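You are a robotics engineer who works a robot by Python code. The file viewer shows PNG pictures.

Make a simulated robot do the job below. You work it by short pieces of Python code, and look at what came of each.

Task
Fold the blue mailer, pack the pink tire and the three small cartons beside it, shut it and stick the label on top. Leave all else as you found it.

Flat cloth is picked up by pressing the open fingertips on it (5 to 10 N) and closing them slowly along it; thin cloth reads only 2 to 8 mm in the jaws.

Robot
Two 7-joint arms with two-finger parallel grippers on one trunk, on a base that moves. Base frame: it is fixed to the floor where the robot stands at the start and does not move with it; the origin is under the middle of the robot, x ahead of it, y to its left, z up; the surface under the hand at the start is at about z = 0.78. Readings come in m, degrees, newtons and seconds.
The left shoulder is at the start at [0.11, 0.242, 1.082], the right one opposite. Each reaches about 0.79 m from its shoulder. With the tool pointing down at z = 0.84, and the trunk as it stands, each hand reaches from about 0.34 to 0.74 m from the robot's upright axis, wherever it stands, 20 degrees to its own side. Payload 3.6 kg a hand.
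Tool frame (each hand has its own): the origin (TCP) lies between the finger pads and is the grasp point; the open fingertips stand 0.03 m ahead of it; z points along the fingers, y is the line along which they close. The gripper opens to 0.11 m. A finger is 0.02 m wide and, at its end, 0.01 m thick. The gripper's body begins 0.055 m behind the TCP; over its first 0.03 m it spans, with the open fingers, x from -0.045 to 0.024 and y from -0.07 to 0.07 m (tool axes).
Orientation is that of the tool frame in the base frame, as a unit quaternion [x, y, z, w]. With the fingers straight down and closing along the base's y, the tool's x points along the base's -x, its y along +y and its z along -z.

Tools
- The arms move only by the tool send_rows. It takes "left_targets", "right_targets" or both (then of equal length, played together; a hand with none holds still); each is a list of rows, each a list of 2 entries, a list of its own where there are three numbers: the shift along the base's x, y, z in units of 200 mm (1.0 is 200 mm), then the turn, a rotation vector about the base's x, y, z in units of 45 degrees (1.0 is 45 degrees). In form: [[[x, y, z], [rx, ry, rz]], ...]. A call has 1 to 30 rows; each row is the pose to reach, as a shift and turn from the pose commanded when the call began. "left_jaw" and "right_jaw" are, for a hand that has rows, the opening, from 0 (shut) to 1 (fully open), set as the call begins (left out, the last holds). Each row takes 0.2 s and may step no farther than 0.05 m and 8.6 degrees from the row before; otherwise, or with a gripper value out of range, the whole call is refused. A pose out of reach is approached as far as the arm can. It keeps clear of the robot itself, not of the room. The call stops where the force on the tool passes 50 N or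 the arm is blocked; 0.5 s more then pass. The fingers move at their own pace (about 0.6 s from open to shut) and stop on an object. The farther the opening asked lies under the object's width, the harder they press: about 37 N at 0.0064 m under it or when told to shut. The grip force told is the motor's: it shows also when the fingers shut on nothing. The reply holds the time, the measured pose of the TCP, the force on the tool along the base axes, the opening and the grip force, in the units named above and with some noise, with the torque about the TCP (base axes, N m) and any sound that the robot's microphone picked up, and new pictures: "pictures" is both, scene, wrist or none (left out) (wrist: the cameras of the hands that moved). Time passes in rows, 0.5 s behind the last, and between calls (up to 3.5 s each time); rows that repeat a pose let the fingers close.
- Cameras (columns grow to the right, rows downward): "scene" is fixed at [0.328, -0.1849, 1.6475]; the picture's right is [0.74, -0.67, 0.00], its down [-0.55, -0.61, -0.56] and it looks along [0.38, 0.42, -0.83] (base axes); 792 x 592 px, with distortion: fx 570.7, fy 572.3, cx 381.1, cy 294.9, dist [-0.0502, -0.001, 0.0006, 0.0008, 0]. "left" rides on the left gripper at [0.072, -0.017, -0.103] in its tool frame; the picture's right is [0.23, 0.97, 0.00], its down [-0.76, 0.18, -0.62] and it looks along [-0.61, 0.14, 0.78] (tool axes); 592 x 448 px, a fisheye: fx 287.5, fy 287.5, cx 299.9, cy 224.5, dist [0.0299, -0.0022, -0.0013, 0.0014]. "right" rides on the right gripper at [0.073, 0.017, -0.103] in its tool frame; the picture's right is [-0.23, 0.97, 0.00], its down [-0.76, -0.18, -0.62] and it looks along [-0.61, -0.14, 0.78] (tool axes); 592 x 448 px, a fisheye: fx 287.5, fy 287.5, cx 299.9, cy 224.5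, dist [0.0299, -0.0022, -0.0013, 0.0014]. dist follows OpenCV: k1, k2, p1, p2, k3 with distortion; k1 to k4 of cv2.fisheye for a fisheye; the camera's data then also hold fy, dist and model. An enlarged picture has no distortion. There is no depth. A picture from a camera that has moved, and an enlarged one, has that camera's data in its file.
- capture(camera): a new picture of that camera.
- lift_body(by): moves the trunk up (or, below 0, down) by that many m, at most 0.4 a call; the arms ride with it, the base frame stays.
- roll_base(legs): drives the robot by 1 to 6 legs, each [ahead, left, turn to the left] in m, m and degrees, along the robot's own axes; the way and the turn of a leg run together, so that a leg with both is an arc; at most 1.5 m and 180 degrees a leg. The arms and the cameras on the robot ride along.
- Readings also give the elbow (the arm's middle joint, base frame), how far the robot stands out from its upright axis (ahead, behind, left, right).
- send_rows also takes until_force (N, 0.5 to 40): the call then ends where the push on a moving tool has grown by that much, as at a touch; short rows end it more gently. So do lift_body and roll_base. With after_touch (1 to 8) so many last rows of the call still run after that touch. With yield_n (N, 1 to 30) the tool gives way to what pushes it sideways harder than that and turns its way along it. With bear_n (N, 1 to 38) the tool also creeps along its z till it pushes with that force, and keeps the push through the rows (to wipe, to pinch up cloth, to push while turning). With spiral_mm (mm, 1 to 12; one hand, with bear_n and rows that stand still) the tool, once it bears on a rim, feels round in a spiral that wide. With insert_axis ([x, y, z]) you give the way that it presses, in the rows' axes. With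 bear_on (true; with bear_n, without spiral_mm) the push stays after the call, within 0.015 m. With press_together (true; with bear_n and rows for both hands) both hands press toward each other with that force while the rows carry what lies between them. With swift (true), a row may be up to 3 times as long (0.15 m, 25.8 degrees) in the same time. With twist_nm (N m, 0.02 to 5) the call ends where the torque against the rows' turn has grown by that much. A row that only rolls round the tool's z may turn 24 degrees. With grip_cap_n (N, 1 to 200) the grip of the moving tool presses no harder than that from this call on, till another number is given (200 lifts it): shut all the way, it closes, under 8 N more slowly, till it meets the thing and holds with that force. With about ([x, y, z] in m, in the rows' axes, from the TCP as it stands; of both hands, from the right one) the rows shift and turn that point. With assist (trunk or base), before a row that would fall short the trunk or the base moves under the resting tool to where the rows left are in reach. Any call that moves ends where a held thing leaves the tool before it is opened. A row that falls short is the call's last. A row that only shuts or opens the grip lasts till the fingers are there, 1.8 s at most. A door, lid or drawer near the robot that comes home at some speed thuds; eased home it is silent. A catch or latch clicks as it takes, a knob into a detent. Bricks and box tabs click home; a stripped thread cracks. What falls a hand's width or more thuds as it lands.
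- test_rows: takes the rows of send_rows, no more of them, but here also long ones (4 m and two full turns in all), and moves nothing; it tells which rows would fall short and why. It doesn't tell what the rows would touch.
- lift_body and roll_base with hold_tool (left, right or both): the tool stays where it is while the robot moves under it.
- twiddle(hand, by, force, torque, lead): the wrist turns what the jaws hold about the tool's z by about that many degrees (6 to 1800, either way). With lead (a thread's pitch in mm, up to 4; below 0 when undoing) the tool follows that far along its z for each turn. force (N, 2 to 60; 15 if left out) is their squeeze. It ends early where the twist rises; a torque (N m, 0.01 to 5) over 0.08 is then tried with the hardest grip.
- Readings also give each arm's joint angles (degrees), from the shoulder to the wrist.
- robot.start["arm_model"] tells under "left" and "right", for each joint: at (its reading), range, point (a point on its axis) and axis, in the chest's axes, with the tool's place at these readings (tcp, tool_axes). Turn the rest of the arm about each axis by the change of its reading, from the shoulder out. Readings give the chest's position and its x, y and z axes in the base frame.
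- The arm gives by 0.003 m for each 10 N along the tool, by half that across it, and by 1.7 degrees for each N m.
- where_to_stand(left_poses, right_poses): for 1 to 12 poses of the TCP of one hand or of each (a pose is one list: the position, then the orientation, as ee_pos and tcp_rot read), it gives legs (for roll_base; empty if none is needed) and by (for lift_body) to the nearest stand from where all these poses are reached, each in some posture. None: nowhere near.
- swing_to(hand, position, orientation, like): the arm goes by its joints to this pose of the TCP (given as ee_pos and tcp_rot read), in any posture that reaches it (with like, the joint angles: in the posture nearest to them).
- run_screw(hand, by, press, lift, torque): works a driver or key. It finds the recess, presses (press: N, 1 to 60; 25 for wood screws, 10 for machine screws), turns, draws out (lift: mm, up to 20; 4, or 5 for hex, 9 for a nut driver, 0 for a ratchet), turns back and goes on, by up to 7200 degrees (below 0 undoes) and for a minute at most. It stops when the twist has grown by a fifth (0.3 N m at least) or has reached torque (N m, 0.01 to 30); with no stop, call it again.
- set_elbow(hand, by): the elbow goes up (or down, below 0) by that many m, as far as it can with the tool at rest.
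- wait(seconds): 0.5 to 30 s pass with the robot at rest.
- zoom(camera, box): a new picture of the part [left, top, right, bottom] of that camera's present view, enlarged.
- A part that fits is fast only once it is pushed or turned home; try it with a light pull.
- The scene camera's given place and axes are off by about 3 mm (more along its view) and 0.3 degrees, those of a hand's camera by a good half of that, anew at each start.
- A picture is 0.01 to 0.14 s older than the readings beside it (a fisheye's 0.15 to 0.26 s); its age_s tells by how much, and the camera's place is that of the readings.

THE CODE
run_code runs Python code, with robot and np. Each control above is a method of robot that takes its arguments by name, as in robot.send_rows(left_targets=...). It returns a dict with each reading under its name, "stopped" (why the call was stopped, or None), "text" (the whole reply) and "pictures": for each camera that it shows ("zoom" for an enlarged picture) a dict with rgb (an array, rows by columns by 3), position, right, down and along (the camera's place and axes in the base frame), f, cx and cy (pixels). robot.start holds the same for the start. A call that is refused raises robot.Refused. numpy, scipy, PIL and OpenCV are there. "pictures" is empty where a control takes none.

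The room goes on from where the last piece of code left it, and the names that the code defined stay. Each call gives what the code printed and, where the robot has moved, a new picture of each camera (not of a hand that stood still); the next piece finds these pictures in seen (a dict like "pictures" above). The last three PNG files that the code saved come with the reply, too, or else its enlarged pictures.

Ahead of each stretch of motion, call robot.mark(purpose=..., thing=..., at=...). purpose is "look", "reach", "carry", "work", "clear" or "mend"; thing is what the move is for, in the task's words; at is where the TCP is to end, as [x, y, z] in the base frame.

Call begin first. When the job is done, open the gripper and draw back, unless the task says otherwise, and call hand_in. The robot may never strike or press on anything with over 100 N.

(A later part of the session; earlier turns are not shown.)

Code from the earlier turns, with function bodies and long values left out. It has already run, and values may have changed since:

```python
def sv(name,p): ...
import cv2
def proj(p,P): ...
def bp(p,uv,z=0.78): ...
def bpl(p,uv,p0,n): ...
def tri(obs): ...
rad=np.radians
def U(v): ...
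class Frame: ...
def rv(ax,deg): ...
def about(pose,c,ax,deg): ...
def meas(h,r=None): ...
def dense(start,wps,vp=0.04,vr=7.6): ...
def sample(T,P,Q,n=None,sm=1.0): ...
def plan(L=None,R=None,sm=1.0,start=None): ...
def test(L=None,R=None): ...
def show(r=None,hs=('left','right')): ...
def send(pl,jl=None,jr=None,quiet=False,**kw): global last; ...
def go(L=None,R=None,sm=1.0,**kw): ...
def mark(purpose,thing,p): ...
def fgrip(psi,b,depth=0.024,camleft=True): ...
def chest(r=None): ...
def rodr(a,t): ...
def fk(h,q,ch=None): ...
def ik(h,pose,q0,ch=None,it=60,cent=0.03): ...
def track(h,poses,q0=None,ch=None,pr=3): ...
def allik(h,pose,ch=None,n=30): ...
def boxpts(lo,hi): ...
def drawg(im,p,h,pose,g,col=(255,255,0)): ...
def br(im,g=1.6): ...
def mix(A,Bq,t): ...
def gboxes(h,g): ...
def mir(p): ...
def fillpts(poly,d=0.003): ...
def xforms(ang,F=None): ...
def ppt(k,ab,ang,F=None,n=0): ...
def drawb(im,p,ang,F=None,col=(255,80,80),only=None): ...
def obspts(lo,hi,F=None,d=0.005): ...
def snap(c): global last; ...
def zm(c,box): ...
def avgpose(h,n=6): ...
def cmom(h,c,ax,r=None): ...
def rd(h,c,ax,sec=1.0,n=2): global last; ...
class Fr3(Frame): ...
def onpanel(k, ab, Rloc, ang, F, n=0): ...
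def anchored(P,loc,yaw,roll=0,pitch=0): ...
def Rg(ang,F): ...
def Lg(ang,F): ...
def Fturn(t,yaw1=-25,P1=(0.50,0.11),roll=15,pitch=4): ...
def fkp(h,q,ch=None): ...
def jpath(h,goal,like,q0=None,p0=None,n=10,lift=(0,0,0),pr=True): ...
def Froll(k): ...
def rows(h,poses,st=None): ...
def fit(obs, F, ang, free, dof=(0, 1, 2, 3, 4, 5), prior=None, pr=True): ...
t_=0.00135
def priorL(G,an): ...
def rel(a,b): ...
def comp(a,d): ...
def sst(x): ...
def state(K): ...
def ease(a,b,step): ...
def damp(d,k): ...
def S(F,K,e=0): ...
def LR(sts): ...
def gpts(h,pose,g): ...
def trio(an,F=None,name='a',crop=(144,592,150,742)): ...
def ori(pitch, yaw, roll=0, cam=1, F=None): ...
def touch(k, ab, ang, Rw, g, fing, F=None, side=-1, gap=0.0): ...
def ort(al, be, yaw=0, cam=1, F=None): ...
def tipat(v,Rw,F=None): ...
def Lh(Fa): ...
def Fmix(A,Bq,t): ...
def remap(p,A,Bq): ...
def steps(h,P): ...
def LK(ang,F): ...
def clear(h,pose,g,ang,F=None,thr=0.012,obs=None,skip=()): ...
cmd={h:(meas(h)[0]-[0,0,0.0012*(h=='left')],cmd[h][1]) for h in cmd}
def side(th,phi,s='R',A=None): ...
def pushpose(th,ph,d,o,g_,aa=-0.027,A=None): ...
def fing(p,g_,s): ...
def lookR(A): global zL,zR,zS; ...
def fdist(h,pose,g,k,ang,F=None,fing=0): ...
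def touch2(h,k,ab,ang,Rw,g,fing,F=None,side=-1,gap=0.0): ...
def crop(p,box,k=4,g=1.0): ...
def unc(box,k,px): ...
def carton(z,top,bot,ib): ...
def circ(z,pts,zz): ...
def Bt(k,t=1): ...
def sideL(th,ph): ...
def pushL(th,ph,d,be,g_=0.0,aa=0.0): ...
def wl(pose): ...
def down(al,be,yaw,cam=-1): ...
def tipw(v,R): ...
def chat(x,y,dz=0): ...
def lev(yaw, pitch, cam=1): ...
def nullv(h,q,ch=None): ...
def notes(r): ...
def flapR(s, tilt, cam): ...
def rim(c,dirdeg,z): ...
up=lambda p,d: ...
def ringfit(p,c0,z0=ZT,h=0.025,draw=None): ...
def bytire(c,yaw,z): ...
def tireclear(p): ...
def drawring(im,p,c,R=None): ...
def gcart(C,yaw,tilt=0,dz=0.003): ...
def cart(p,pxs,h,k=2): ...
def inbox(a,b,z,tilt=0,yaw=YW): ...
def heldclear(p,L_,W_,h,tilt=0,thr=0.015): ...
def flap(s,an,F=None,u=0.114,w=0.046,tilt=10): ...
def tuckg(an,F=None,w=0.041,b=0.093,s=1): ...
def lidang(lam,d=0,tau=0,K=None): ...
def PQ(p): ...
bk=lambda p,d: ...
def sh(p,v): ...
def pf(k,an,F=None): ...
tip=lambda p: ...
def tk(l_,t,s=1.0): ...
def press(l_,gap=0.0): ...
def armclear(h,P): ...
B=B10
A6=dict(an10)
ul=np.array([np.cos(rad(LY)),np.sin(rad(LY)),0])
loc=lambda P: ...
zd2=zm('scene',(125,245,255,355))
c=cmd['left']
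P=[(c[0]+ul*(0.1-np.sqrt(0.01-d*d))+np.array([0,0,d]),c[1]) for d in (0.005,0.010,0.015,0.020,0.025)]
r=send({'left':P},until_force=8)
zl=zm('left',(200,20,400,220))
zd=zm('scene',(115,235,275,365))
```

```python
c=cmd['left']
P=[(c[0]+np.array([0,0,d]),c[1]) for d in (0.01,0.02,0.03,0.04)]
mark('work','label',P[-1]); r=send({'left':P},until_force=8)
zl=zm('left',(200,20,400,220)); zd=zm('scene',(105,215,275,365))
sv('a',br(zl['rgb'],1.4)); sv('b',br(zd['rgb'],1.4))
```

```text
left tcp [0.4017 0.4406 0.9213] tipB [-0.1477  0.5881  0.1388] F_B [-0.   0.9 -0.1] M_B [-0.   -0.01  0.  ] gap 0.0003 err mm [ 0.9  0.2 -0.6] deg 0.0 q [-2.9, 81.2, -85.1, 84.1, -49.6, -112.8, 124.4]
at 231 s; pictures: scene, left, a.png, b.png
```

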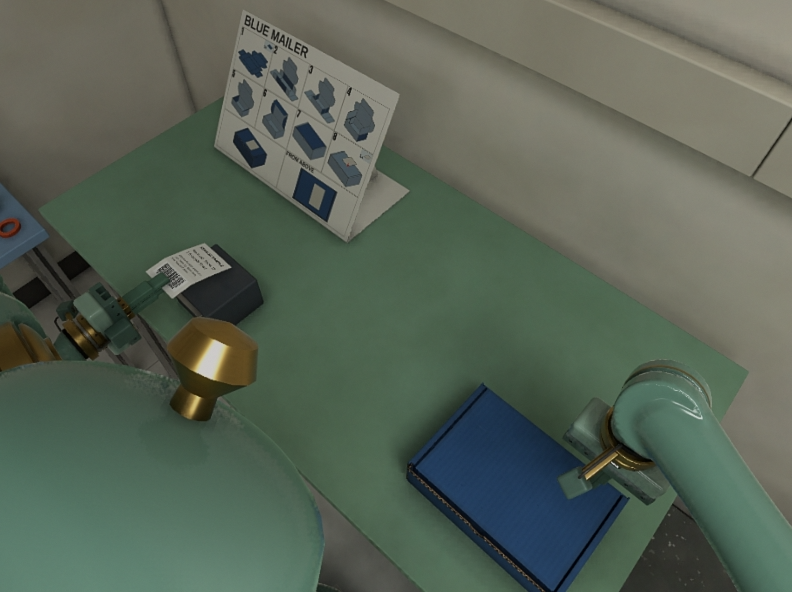

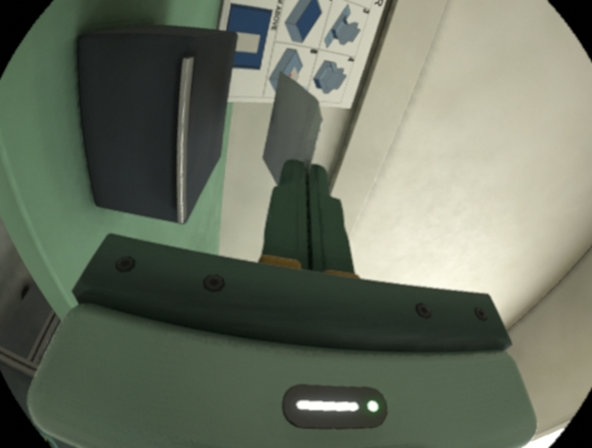

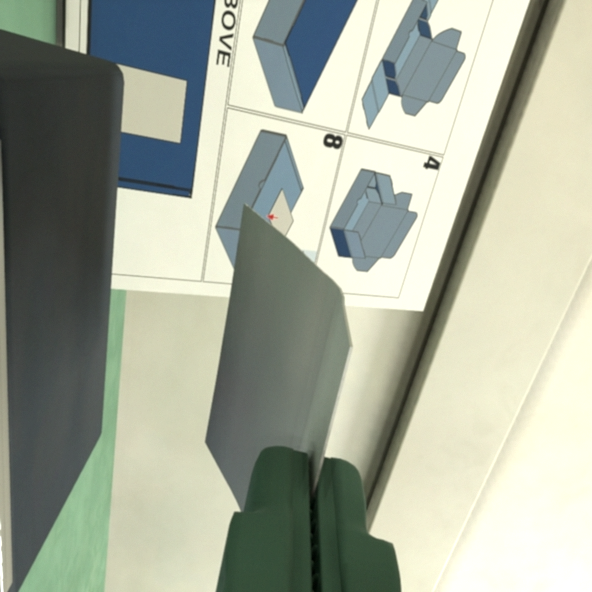

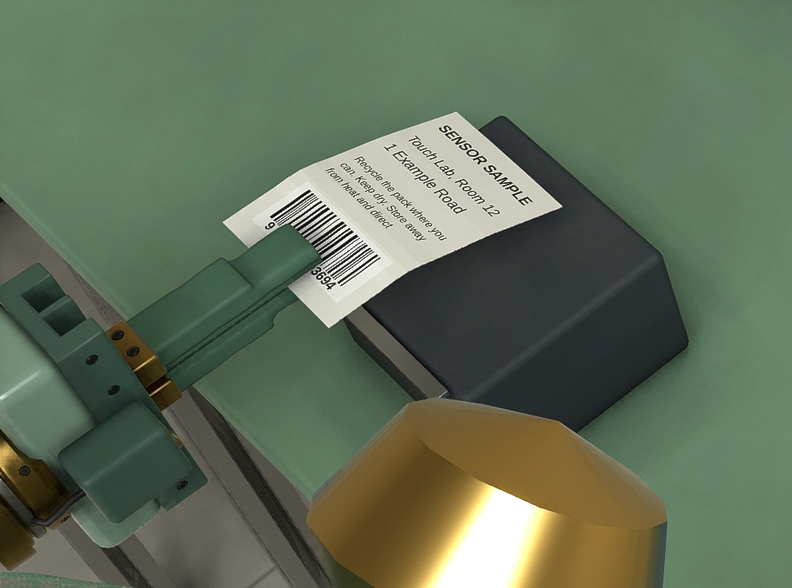

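```python
m=meas('left'); loc=lambda P:m[1].inv().apply(P-m[0]); LL={}
for nm,a,b in (('nearL',(223,222),(352,346)),('bendL',(308,166),(341,291)),('farL',(456,112),(245,204)),('farR',(562,206),(206,441))):
    P,e=tri([(zd,a),(zl,b)]); LL[nm]=loc(P); print(nm,P,loc(P),np.round(e,4))
for nm,a,z in (('nearR',(329,328),LL['nearL'][1]),('bendR',(411,271),LL['bendL'][1])):
    P=bpl(zd,a,m[0]+m[1].apply([0,z,0]),m[1].apply([0,1,0])); LL[nm]=loc(P); print(nm,loc(P))
zs=zm('scene',(385,380,635,592)); q=snap('right')
sv('a',drawb(br(zs['rgb'],2.0).copy(),zs,A6,only=('lid','F','oL','oR'))); sv('b',cv2.resize(drawb(br(q['rgb'],1.4).copy(),q,A6,only=('lid','F','oL','oR')),None,fx=1.6,fy=1.6))
print(ppt('lid',(0.162+0.0826,0),A6,B,-t_),B.inv(ppt('lid',(0.162+0.0826,0),A6,B,-t_)))
```

```text
nearL [0.4118 0.4781 0.923 ] [0.0366 0.0018 0.0128] [0.0009 0.0009]
bendL [0.4525 0.4797 0.9237] [0.0352 0.0024 0.0536] [0.0009 0.0009]
farL [0.5205 0.4855 0.8984] [ 0.036  -0.0231  0.1218] [0.001 0.001]
farR [0.5255 0.4102 0.8986] [-0.0394 -0.0231  0.1212] [0.0011 0.0011]
nearR [-0.0383  0.0018  0.0123]
bendR [-0.0395  0.0024  0.0512]
[ 0.6192 -0.1336  0.8616] [-0.0008  0.      0.079 ]
at 231 s; pictures: a.png, b.png
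```

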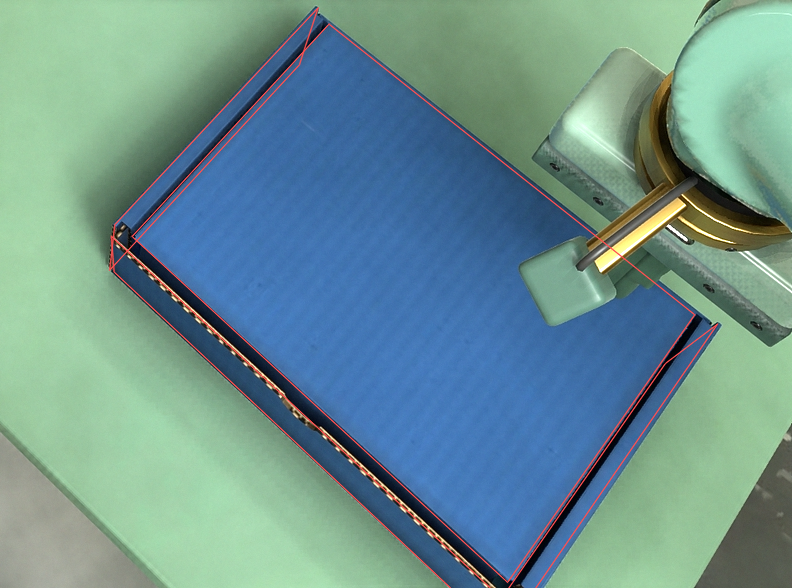

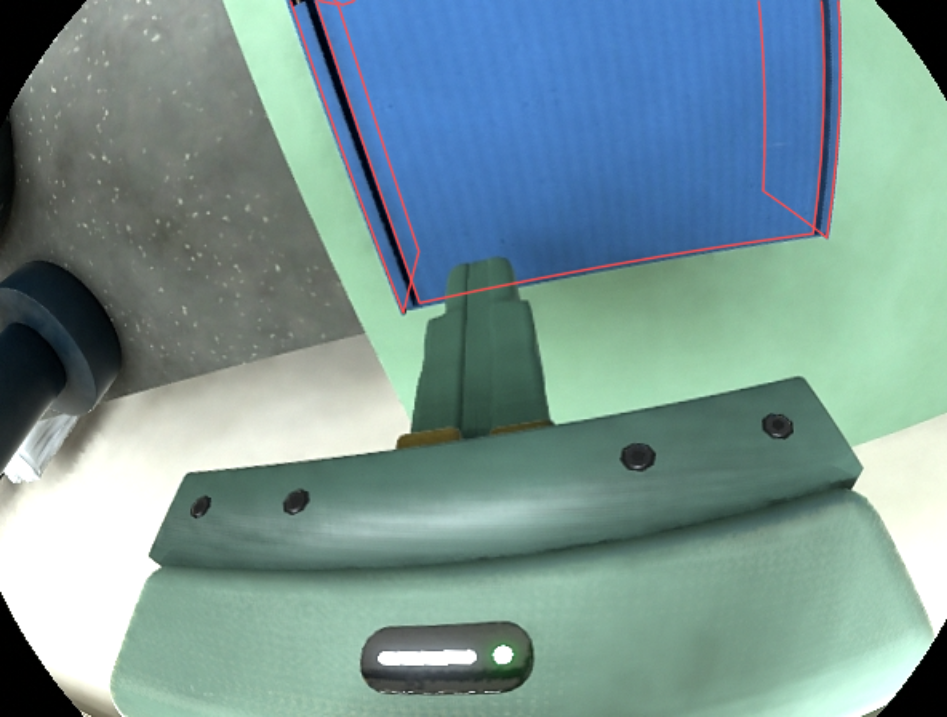

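```python
HL=np.array([-0.0015,0.001,0.0515]); FL_=0.0745; AF=0.056; ZL=0.0792; YB=4.0
def lay(phi,pitch,lift=0.0,db=0.0,da=0.0):
    # far edge at (AF,db) 'lift' above the lid, far part sloping phi, hand pitched
    Hh=B.p((AF+da-FL_*np.cos(rad(phi)),db,ZL+lift+FL_*np.sin(rad(phi)))); R=lev(YB,pitch,1)
    return (Hh-R.apply(HL),R)
c=(meas('left')[0],cmd['left'][1]); cmd['left']=c
hv=lay(39.5,20,0.012)
W=[tipw((0.46,0.38,0.945),lev(2,4,1)),tipw((0.53,0.17,0.965),lev(-4,14,1)),lay(39.5,20,0.035,0.07,-0.01),hv+(0.7,)]
P=plan(W)['left']; print(len(P),steps('left',P))
far=lambda p:p[0]+p[1].apply([-0.0015,-0.024,0.1215])
print(np.array([far(p) for p in P]).round(3)[::2])
PD=[lay(39.5,20)]+[lay(ph,20+10*(39.5-ph)/38) for ph in (30,20,10,2)]
print([clear('left',p,0.0003,A6,thr=0.02) for p in (hv,PD[-1])],B.inv(tip(PD[-1])))
track('left',P+PD,pr=6); t=test(P+PD)['text']
```

```text
18 (np.float64(0.038), np.float64(2.4))
[[ 0.53   0.431  0.902]
 [ 0.556  0.36   0.915]
 [ 0.578  0.285  0.917]
 [ 0.6    0.209  0.918]
 [ 0.619  0.136  0.917]
 [ 0.634  0.067  0.91 ]
 [ 0.649 -0.002  0.903]
 [ 0.662 -0.068  0.894]
 [ 0.673 -0.118  0.878]]
[{}, {'lid': 'tip- 5'}] [-0.0376  0.0015  0.0916]
0 [  -2.   83.  -85.   89.  -51. -110.  120.] err 0.000 elb [0.22 0.41 1.22] wr [0.22 0.41 0.93]
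6 [  7.  82. -78. 129. -49. -81.  63.] err 0.000 elb [0.24 0.41 1.22] wr [0.3  0.22 1.01]
12 [ 14.  36. -71. 128. -21. -96.  20.] err 0.000 elb [0.28 0.27 1.02] wr [ 0.36 -0.01  1.02]
18 [ 17.   9. -72. 102. -24. -97.  19.] err 0.000 elb [0.3  0.13 0.98] wr [ 0.39 -0.15  0.99]
22 [ 14.   8. -69. 100. -17. -96.  16.] err 0.000 elb [0.29 0.12 0.98] wr [ 0.39 -0.15  0.98]
every row is in reach
at 231 s; pictures: scene
```

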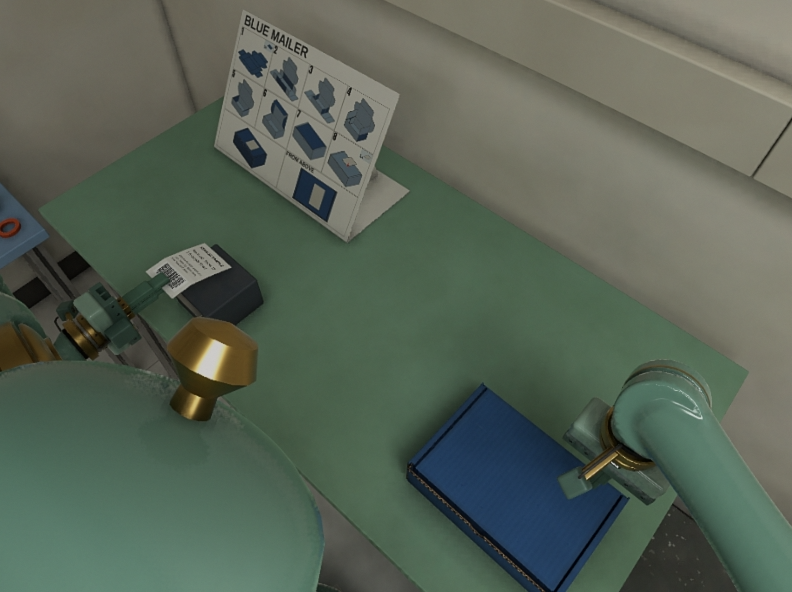

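```python
mark('carry','label',PD[-1]); r=send({'left':P}); print(r['left_elbow'])
zl=zm('left',(180,10,400,230)); zs=zm('scene',(385,380,635,592)); q=snap('right')
TG=np.array([B.p((a,b,ZL)) for a,b in ((-0.058,-0.038),(-0.058,0.038),(0.056,0.038),(0.056,-0.038))])
def tg(x,g=1.4):
    im=br(x['rgb'],g).copy(); cv2.polylines(im,[(proj(x,TG)*8).astype(np.int32)],True,(0,255,255),1,cv2.LINE_AA,3); return im
sv('a',tg(zl)); sv('b',tg(zs)); sv('c',cv2.resize(tg(q),None,fx=1.6,fy=1.6))
```

```text
left tcp [ 0.5697 -0.1346  0.9389] tipB [-0.0221  0.0024  0.1461] F_B [0.9 0.1 0.8] M_B [ 0.    0.01 -0.02] gap 0.0003 err mm [-0.1  1.   1. ] deg 0.3 q [20.0, 10.0, -75.5, 104.4, -19.0, -102.6, 21.4]
[0.3209, 0.1342, 0.9875]
at 235 s; pictures: scene, left, a.png, b.png, c.png
```

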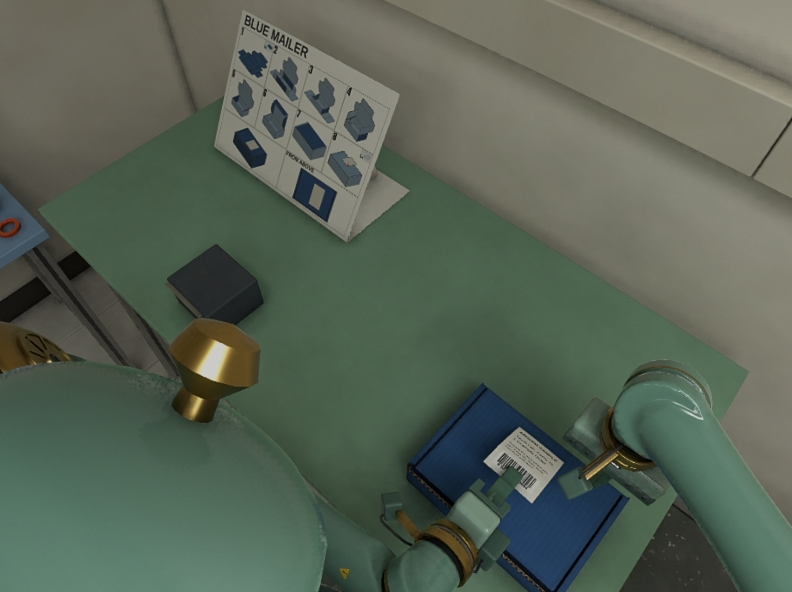

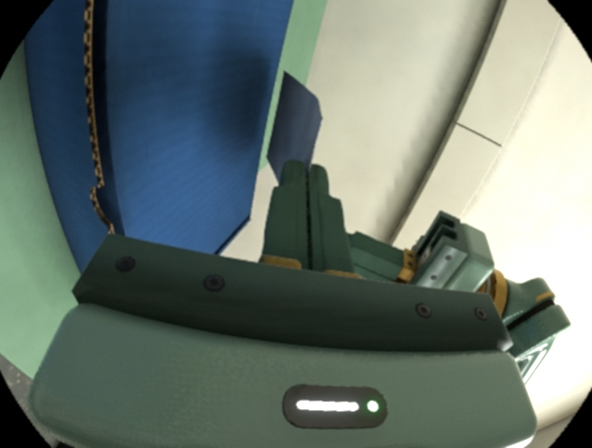

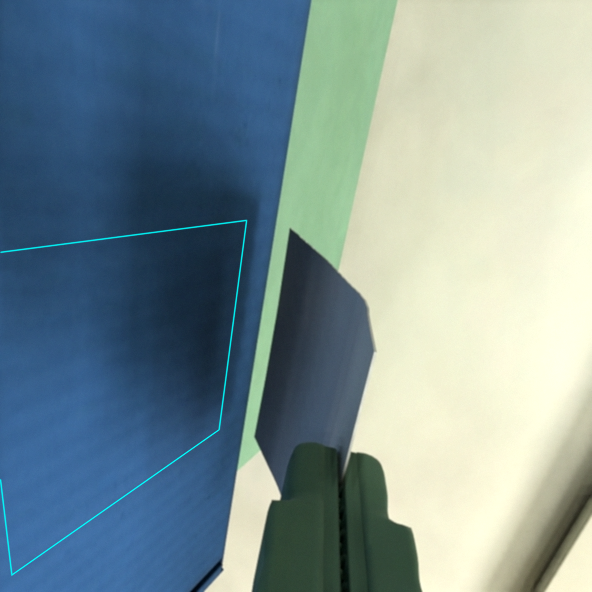

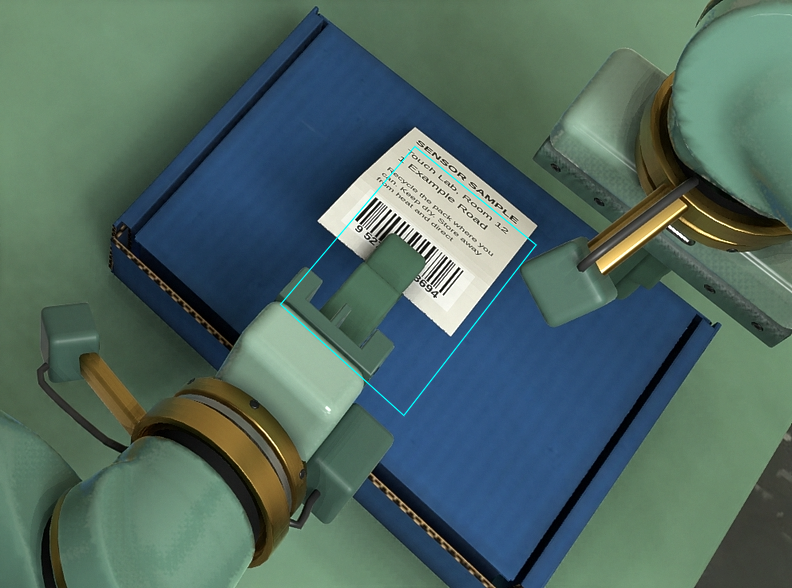

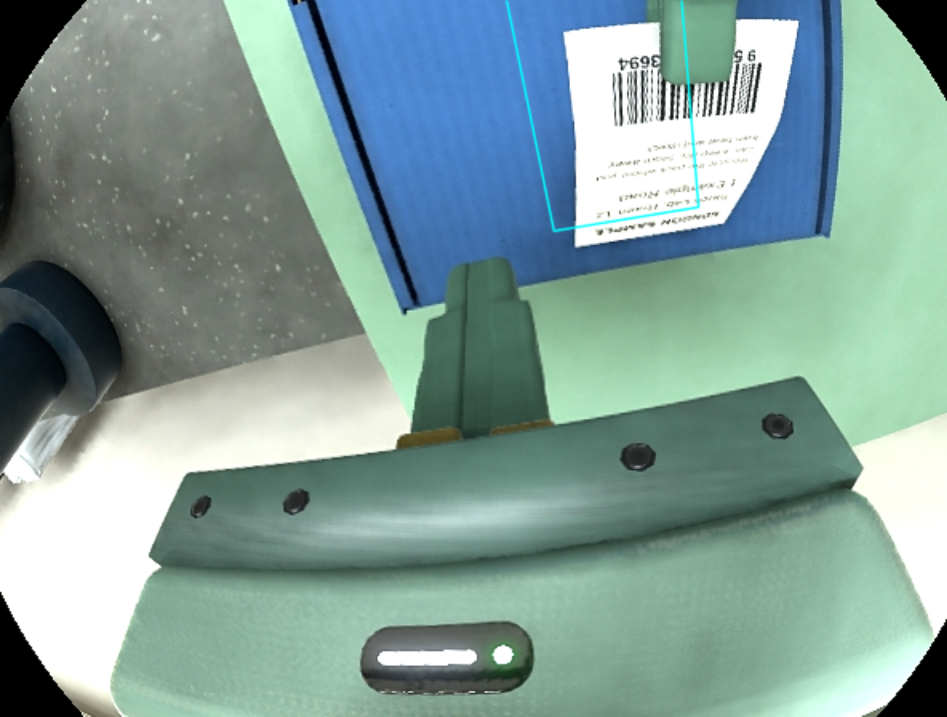

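```python
FC=[]
for a,b,c_ in (((416,127),(290,229),(724,224)),((537,224),(255,436),(576,247))):
    P_,e=tri([(zs,a),(zl,b),(q,unc((0,0),1.6,c_))]); FC.append(B.inv(P_)); print(B.inv(P_),np.round(e,4))
m=meas('left'); Hb=B.inv(m[0]+m[1].apply(HL)); Fm=np.mean(FC,0); d=Fm-Hb; print(Hb,Fm,np.linalg.norm(d),np.degrees(np.arctan2(-d[2],d[0])))
```

```text
[0.0574 0.0418 0.0962] [0.0003 0.0029 0.0027]
[ 0.0571 -0.0324  0.0963] [0.0004 0.0028 0.0025]
[-0.0015  0.0008  0.1397] [0.0572 0.0047 0.0963] 0.07316063673535489 36.45326319349593
at 235 s; pictures: none, as the robot has not moved
```

```python
AF=0.0565; DB=-0.0025
cmd['left']=(m[0],cmd['left'][1]); cmd['right']=(meas('right')[0],cmd['right'][1])
PL=[lay(36.3,20,0.011,DB),lay(36.3,20,0.003,DB)]+[lay(ph,20+11*(36-ph)/34,0.0,DB) for ph in (34,28,21,14,7.5,3.5,2)]
RD=ort(0,0,0,-1)
dab=lambda a,z:tipat((a,0.0,ZL+z),RD)
PRa=plan(None,[tipat((0.038,-0.015,0.135),RD),dab(0.037,0.025)+(0.7,),dab(0.037,0.007)+(0.5,)])['right']
PR=[cmd['right']]*(len(PL)+1-len(PRa))+PRa; PL=PL+[PL[-1]]; print(len(PL),len(PRa),steps('left',PL),steps('right',PR))
t=robot.test_rows(left_targets=rows('left',PL),right_targets=rows('right',PR))['text']; print(t)
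if 'every row' in t:
    mark('work','label',PL[-1]); r=send({'left':PL,'right':PR},jr=0.03)
    zl=zm('left',(180,10,400,230)); q=snap('right')
    sv('a',tg(zl,1.8)); sv('c',cv2.resize(tg(q,1.2),None,fx=1.6,fy=1.6))
```

```text
10 5 (np.float64(0.008), np.float64(2.3)) (np.float64(0.036), np.float64(0.0))
every row is in reach
left tcp [ 0.5575 -0.1384  0.8899] tipB [-0.037  -0.0006  0.0918] F_B [ 1.  -1.4  0.4] M_B [-0.03  0.   -0.05] gap 0.0003 err mm [-0.1  0.5 -0.2] deg 0.2 q [17.8, 8.8, -73.5, 100.9, -10.9, -100.5, 19.9]
right tcp [ 0.6546 -0.1316  0.8993] tipB [ 0.0348 -0.0004  0.0867] F_B [ 0.3  0.5 -0.1] M_B [0.   0.02 0.04] gap 0.0299 err mm [-2.3 -0.6  0.5] deg 0.3 q [68.4, 5.3, -88.6, 68.8, 95.0, -95.6, 90.1]
at 238 s; pictures: scene, right, left, a.png, c.png
```

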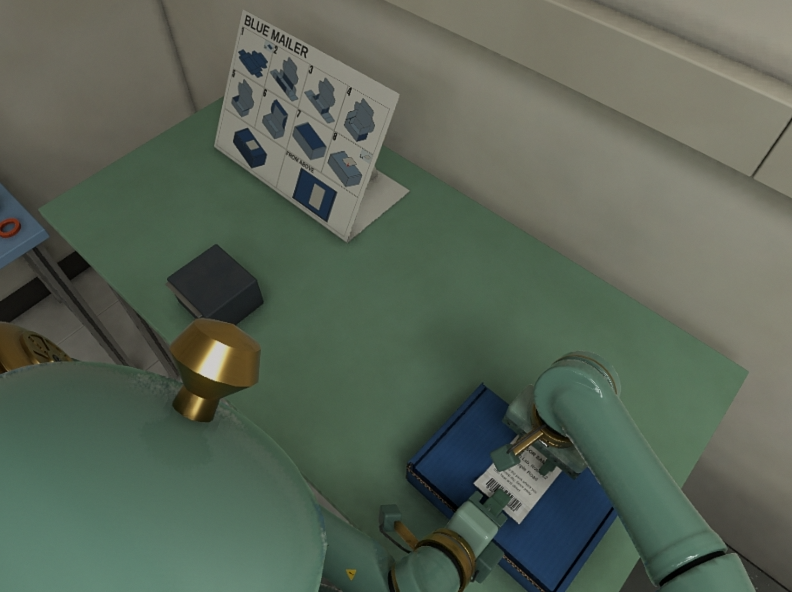

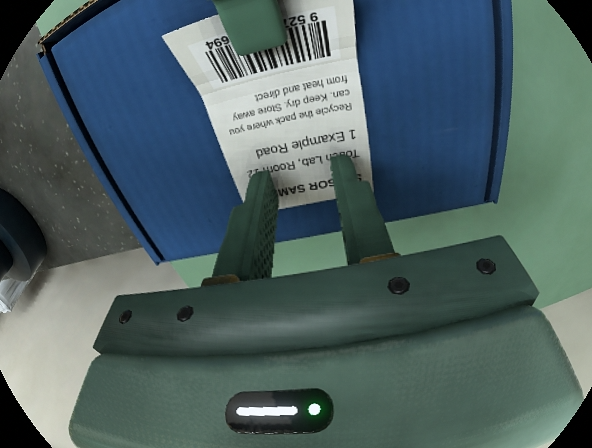

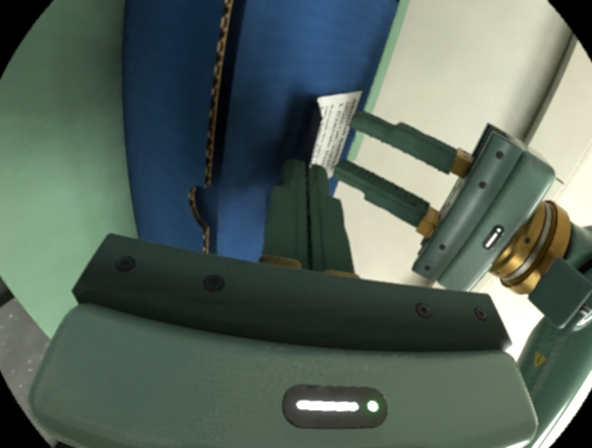

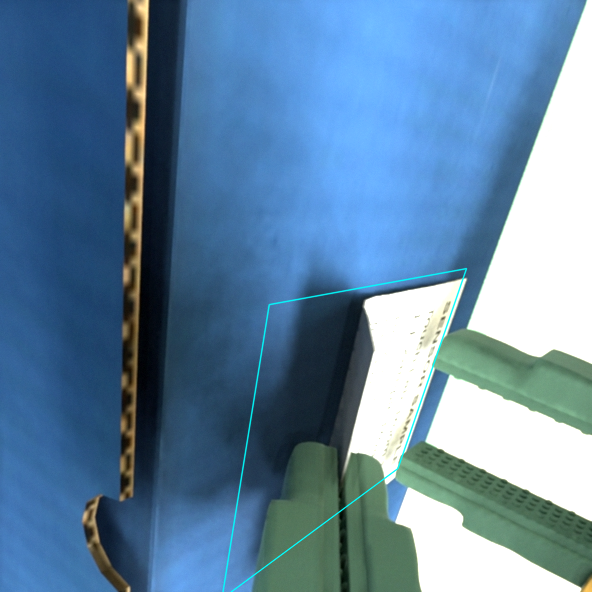

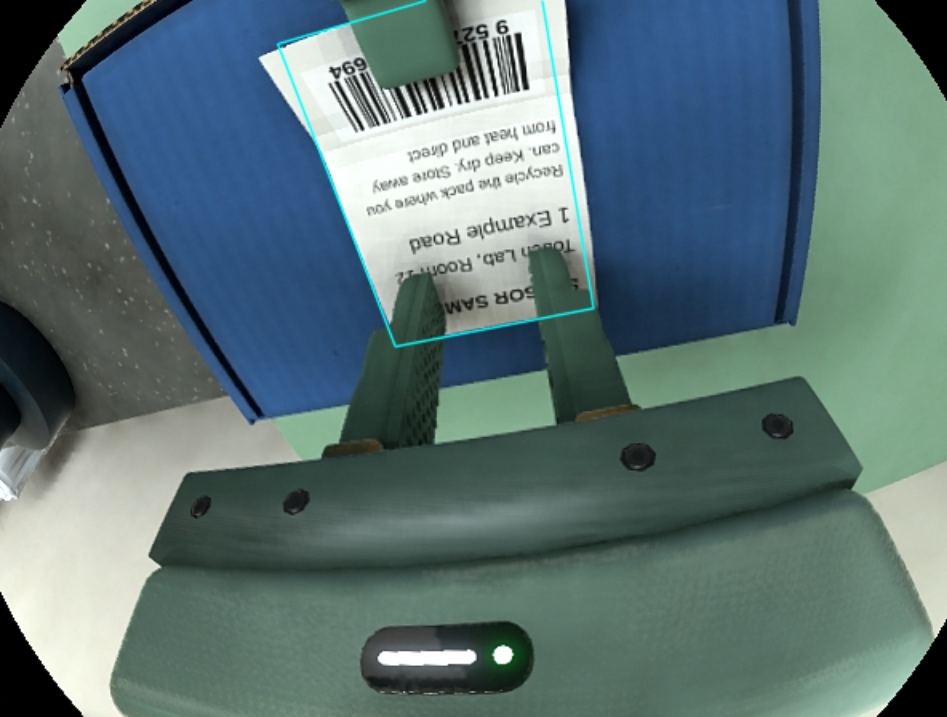

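```python
cmd['right']=(meas('right')[0],cmd['right'][1])
mark('work','label',dab(0.037,0))
r=send({'right':[dab(0.037,0.002),dab(0.037,-0.001),dab(0.037,-0.004)]},until_force=5); show(hs=('left',))
zl=zm('left',(180,10,400,230)); sv('a',br(zl['rgb'],1.6))
```

```text
>> stopped in row 3 (right hand): the force on the tool changed by as much as was asked; the commanded pose now lies on the row's line, as far along as the tool got
STOPPED stopped in row 3 (right hand): the force on the tool changed by as much as was asked; the commanded pose now lies on the row's line, as far along as the tool got
right tcp [ 0.6566 -0.1305  0.8925] tipB [0.0368 0.0005 0.0799] F_B [-0.2  0.  -0.1] M_B [ 0.04 -0.02 -0.02] gap 0.0299 err mm [0. 0. 0.] deg 0.0 q [67.7, 4.4, -88.4, 66.5, 94.1, -94.6, 88.5]
left tcp [ 0.5572 -0.1381  0.89  ] tipB [-0.0373 -0.0002  0.0919] F_B [ 0.   0.1 -1.1] M_B [-0.03  0.    0.03] gap 0.0003 err mm [-0.4  0.8 -0.1] deg 0.1 q [17.8, 8.8, -73.4, 100.9, -10.9, -100.6, 19.9]
at 239 s; pictures: scene, right, a.png
```

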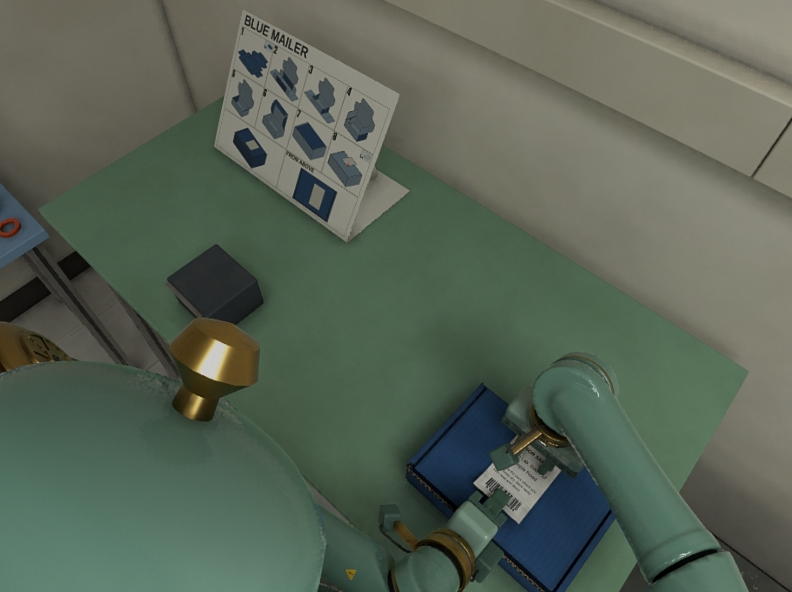

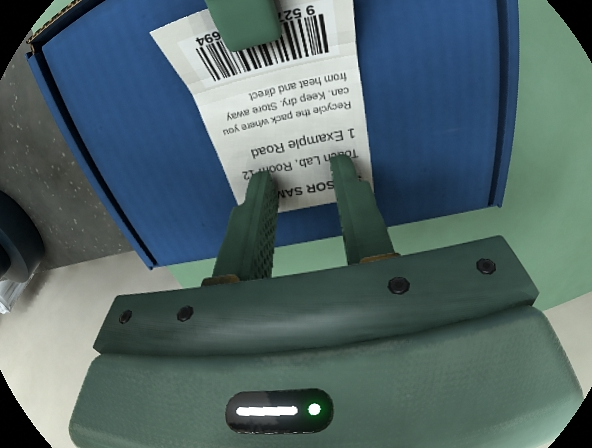

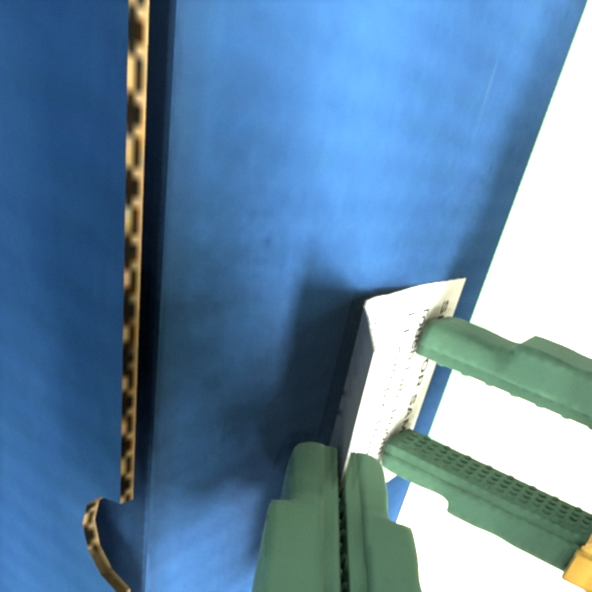

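```python
c=(meas('left')[0],cmd['left'][1]); cmd['left']=c
c1=(c[0]+c[1].apply([0,0.002,0]),c[1]); p1=bk(c1,0.032)
endL=tipw((0.55,0.13,0.97),lev(-8,40,1))
PL=[c1,c1]+plan([bk(c1,0.01)+(0.4,),p1+(0.6,),(p1[0]+[0.0,0.08,0.03],mix(c[1],endL[1],0.3)),endL],start={'left':c1})['left']
PR=[up(cmd['right'],-0.0018)]*len(PL)
print(len(PL),steps('left',PL),[(i,clear('left',p,0.008,A6,thr=0.006)) for i,p in enumerate(PL) if clear('left',p,0.008,A6,thr=0.006)])
t=robot.test_rows(left_targets=rows('left',PL),right_targets=rows('right',PR))['text']; print(t)
if 'every row' in t:
    mark('clear','label',endL); r=send({'left':PL,'right':PR},jl=0.008)
    q=snap('right'); zs=zm('scene',(385,380,635,592)); sv('b',tg(zs,1.5)); sv('c',cv2.resize(tg(q,1.1),None,fx=1.6,fy=1.6))
```

```text
12 (np.float64(0.039), np.float64(2.0)) [(0, {'lid': 'tip- 4'}), (1, {'lid': 'tip- 4'})]
left hand would fall short: row 5, 6, 7, 8, 9, 10, 11, 12 (row 5: the arm would meet the robot's body; short by 0.02 m and 1.0 degrees; the last pose is in reach with the trunk moved by 0.05 m; with assist the robot looks for a place from which the rows are in reach)
at 239 s; pictures: scene
```

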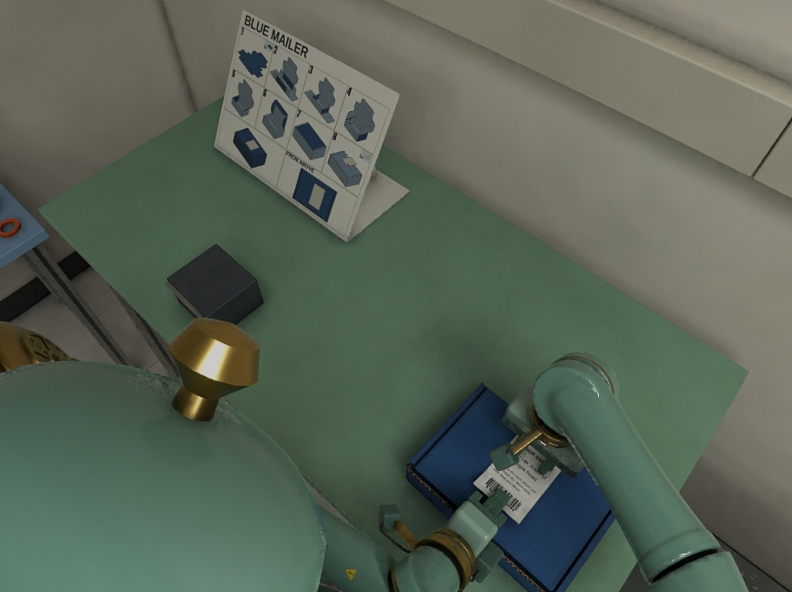

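```python
xb=c1[1].apply([1,0,0])
p1=(bk(c1,0.008)[0]+xb*0.03,c1[1]); p2=(bk(c1,0.018)[0]+xb*0.068,c1[1])
PL=[c1,c1]+plan([p1+(0.6,),p2+(0.8,),(p2[0]+[0.0,0.07,0.03],mix(c[1],endL[1],0.4)),endL],start={'left':c1})['left']
PR=[up(cmd['right'],-0.0018)]*len(PL)
print(len(PL),steps('left',PL),[(i,clear('left',p,0.008,A6,thr=0.006)) for i,p in enumerate(PL) if clear('left',p,0.008,A6,thr=0.006)])
t=robot.test_rows(left_targets=rows('left',PL),right_targets=rows('right',PR))['text']; print(t)
if 'every row' in t:
    mark('clear','label',endL); r=send({'left':PL,'right':PR},jl=0.008)
    q=snap('right'); zs=zm('scene',(385,380,635,592)); sv('b',tg(zs,1.5)); sv('c',cv2.resize(tg(q,1.1),None,fx=1.6,fy=1.6))
```

```text
12 (np.float64(0.036), np.float64(2.9)) [(0, {'lid': 'tip- 4'}), (1, {'lid': 'tip- 4'}), (2, {'lid': 'tip- 5'})]
left hand would fall short: row 12 (row 12: joint 4 at its end (1 is at the shoulder); short by 0.017 m and 1.0 degrees; the last pose is in reach with the trunk moved by 0.05 m; with assist the robot looks for a place from which the rows are in reach)
at 239 s; pictures: scene
```

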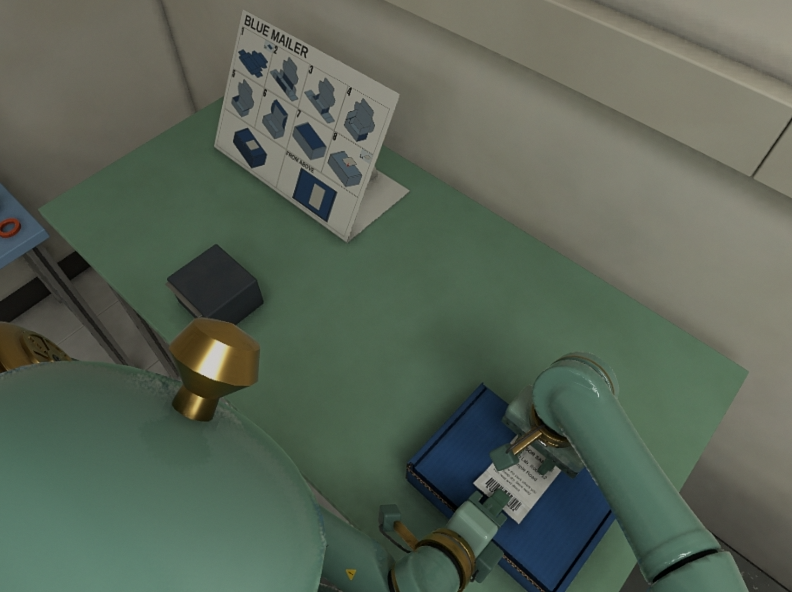

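```python
endL=tipw((0.59,0.13,0.925),lev(-12,30,1))
PL=[c1,c1]+plan([p1+(0.6,),p2+(0.8,),(p2[0]+[0.005,0.07,0.02],mix(c[1],endL[1],0.4)),endL],start={'left':c1})['left']
PR=[up(cmd['right'],-0.0018)]*len(PL)
print(len(PL),steps('left',PL),[(i,clear('left',p,0.008,A6,thr=0.006)) for i,p in enumerate(PL) if clear('left',p,0.008,A6,thr=0.006)])
t=robot.test_rows(left_targets=rows('left',PL),right_targets=rows('right',PR))['text']; print(t)
if 'every row' in t:
    mark('clear','label',endL); r=send({'left':PL,'right':PR},jl=0.008)
    q=snap('right'); zs=zm('scene',(385,380,635,592)); sv('b',tg(zs,1.5)); sv('c',cv2.resize(tg(q,1.1),None,fx=1.6,fy=1.6))
```

```text
11 (np.float64(0.039), np.float64(3.3)) [(0, {'lid': 'tip- 4'}), (1, {'lid': 'tip- 4'}), (2, {'lid': 'tip- 6'})]
every row is in reach
left tcp [0.5659 0.1359 0.9393] tipB [-0.0103  0.2652  0.1416] F_B [-0.8 -0.  -0.4] M_B [-0.03  0.    0.  ] gap 0.0081 err mm [ 1.3  0.5 -0.7] deg 0.5 q [22.7, 71.3, -71.4, 128.8, -15.5, -54.5, 19.3]
right tcp [ 0.6586 -0.1299  0.891 ] tipB [0.0389 0.0009 0.0784] F_B [-0.1  0.3  1.3] M_B [-0.   -0.03  0.03] gap 0.0299 err mm [2.  0.6 0.3] deg 0.1 q [67.5, 4.3, -88.5, 66.2, 93.8, -94.4, 88.2]
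at 242 s; pictures: scene, left, b.png, c.png
```

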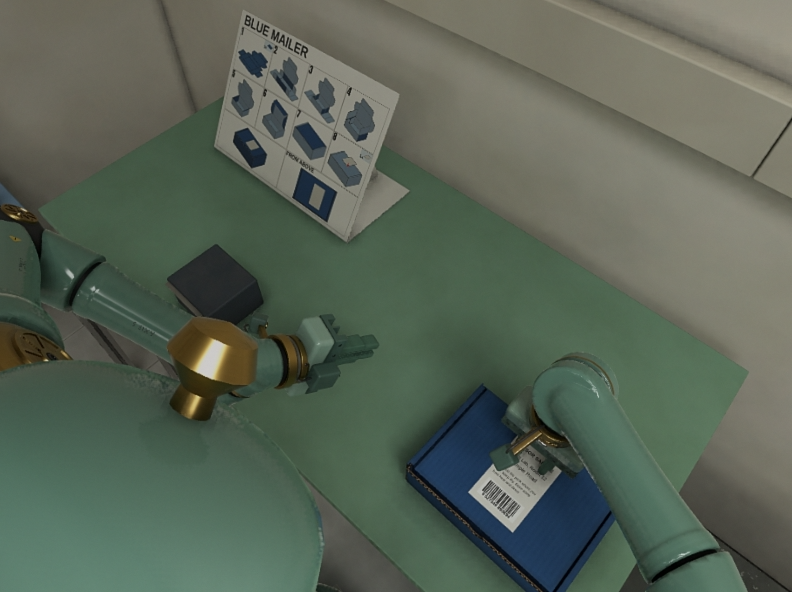

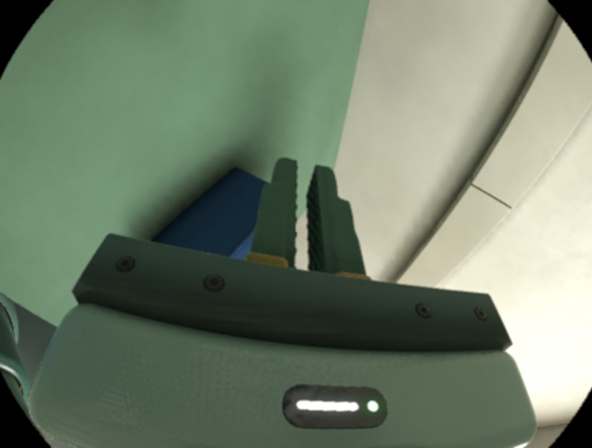

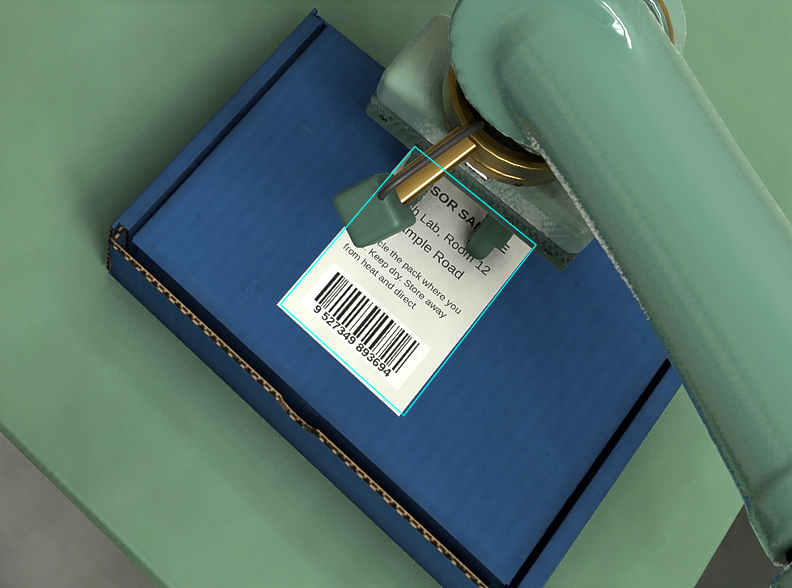

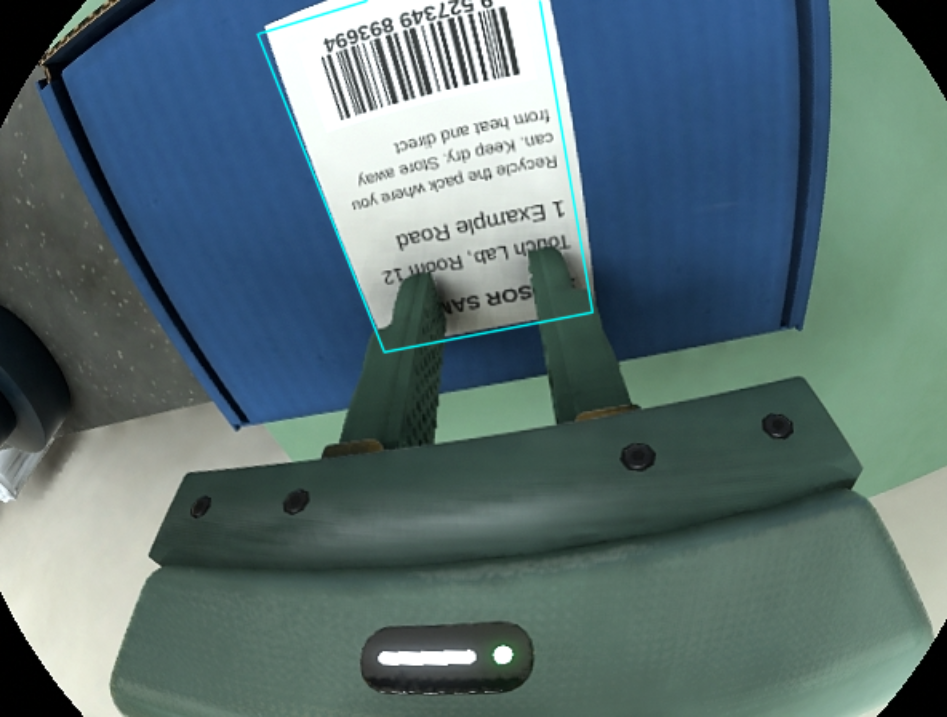

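```python
def bear(a):
    mark('work','label',dab(a,0)); r=send({'right':[cmd['right']]*3},bear_n=6); cmd['right']=(meas('right')[0],RD); return r
def hop(a,dz):
    c=cmd['right']; z=B.inv(tip(c))[2]-ZL
    return send({'right':[up(c,0.006),dab((a+B.inv(tip(c))[0])/2,z+0.007),dab(a,z+0.005),dab(a,z+dz)]},quiet=True)
r=bear(0.037)
if not r['stopped']:
    mark('work','label',dab(0.0,0)); hop(-0.001,0.002); r=bear(0.0)
q=snap('right'); sv('c',cv2.resize(tg(q,1.1),None,fx=1.6,fy=1.6))
```

```text
right tcp [ 0.6587 -0.1297  0.8909] tipB [0.039  0.0011 0.0783] F_B [-1.3 -0.8  6.3] M_B [-0.06  0.   -0.04] gap 0.0303 err mm [0. 0. 0.] deg 0.0 q [67.5, 4.1, -88.5, 65.8, 93.7, -94.4, 88.1]
right tcp [ 0.6186 -0.1346  0.8899] tipB [-0.0013 -0.0009  0.0773] F_B [-0.1 -1.1  6.9] M_B [-0.04 -0.07 -0.02] gap 0.0297 err mm [0. 0. 0.] deg 0.0 q [66.5, 8.7, -90.7, 78.2, 92.5, -95.7, 96.9]
at 245 s; pictures: scene, right, c.png
```

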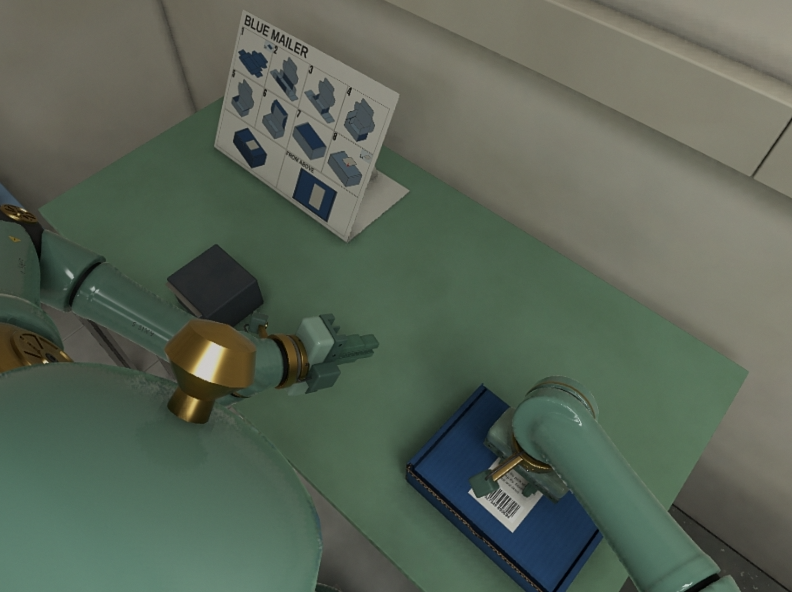

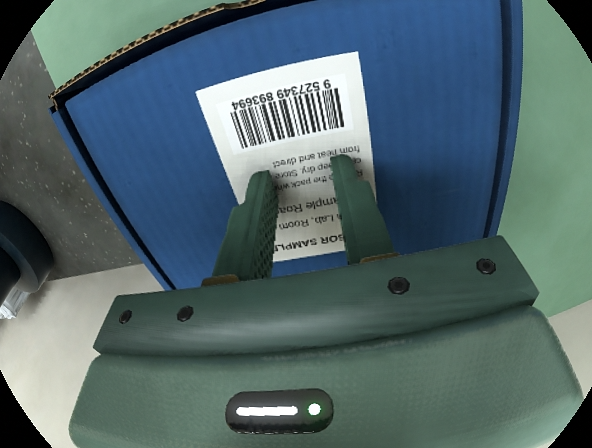

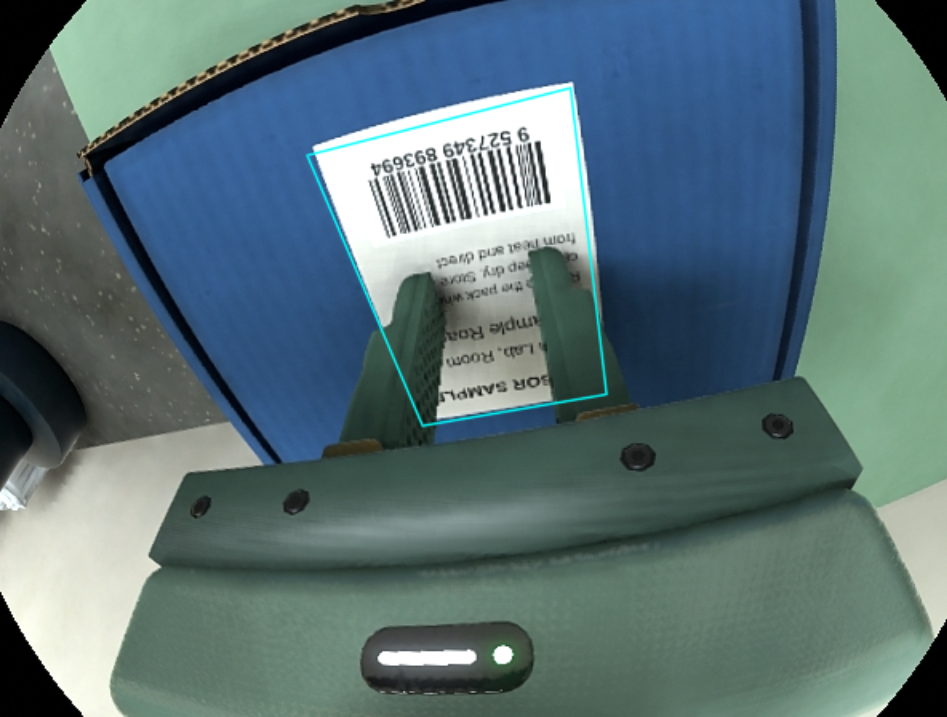

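```python
mark('work','label',dab(-0.04,0)); hop(-0.040,0.002); r=bear(-0.04)
z1=zm('right',(150,40,420,260)); sv('a',br(z1['rgb'],1.1))
```

```text
right tcp [ 0.581  -0.1361  0.8877] tipB [-0.0389  0.0002  0.0751] F_B [ 0.4 -0.7  6.7] M_B [-0.07 -0.09  0.02] gap 0.0297 err mm [0. 0. 0.] deg 0.0 q [65.7, 11.4, -93.0, 87.7, 91.2, -96.8, 104.7]
at 247 s; pictures: scene, right, a.png
```

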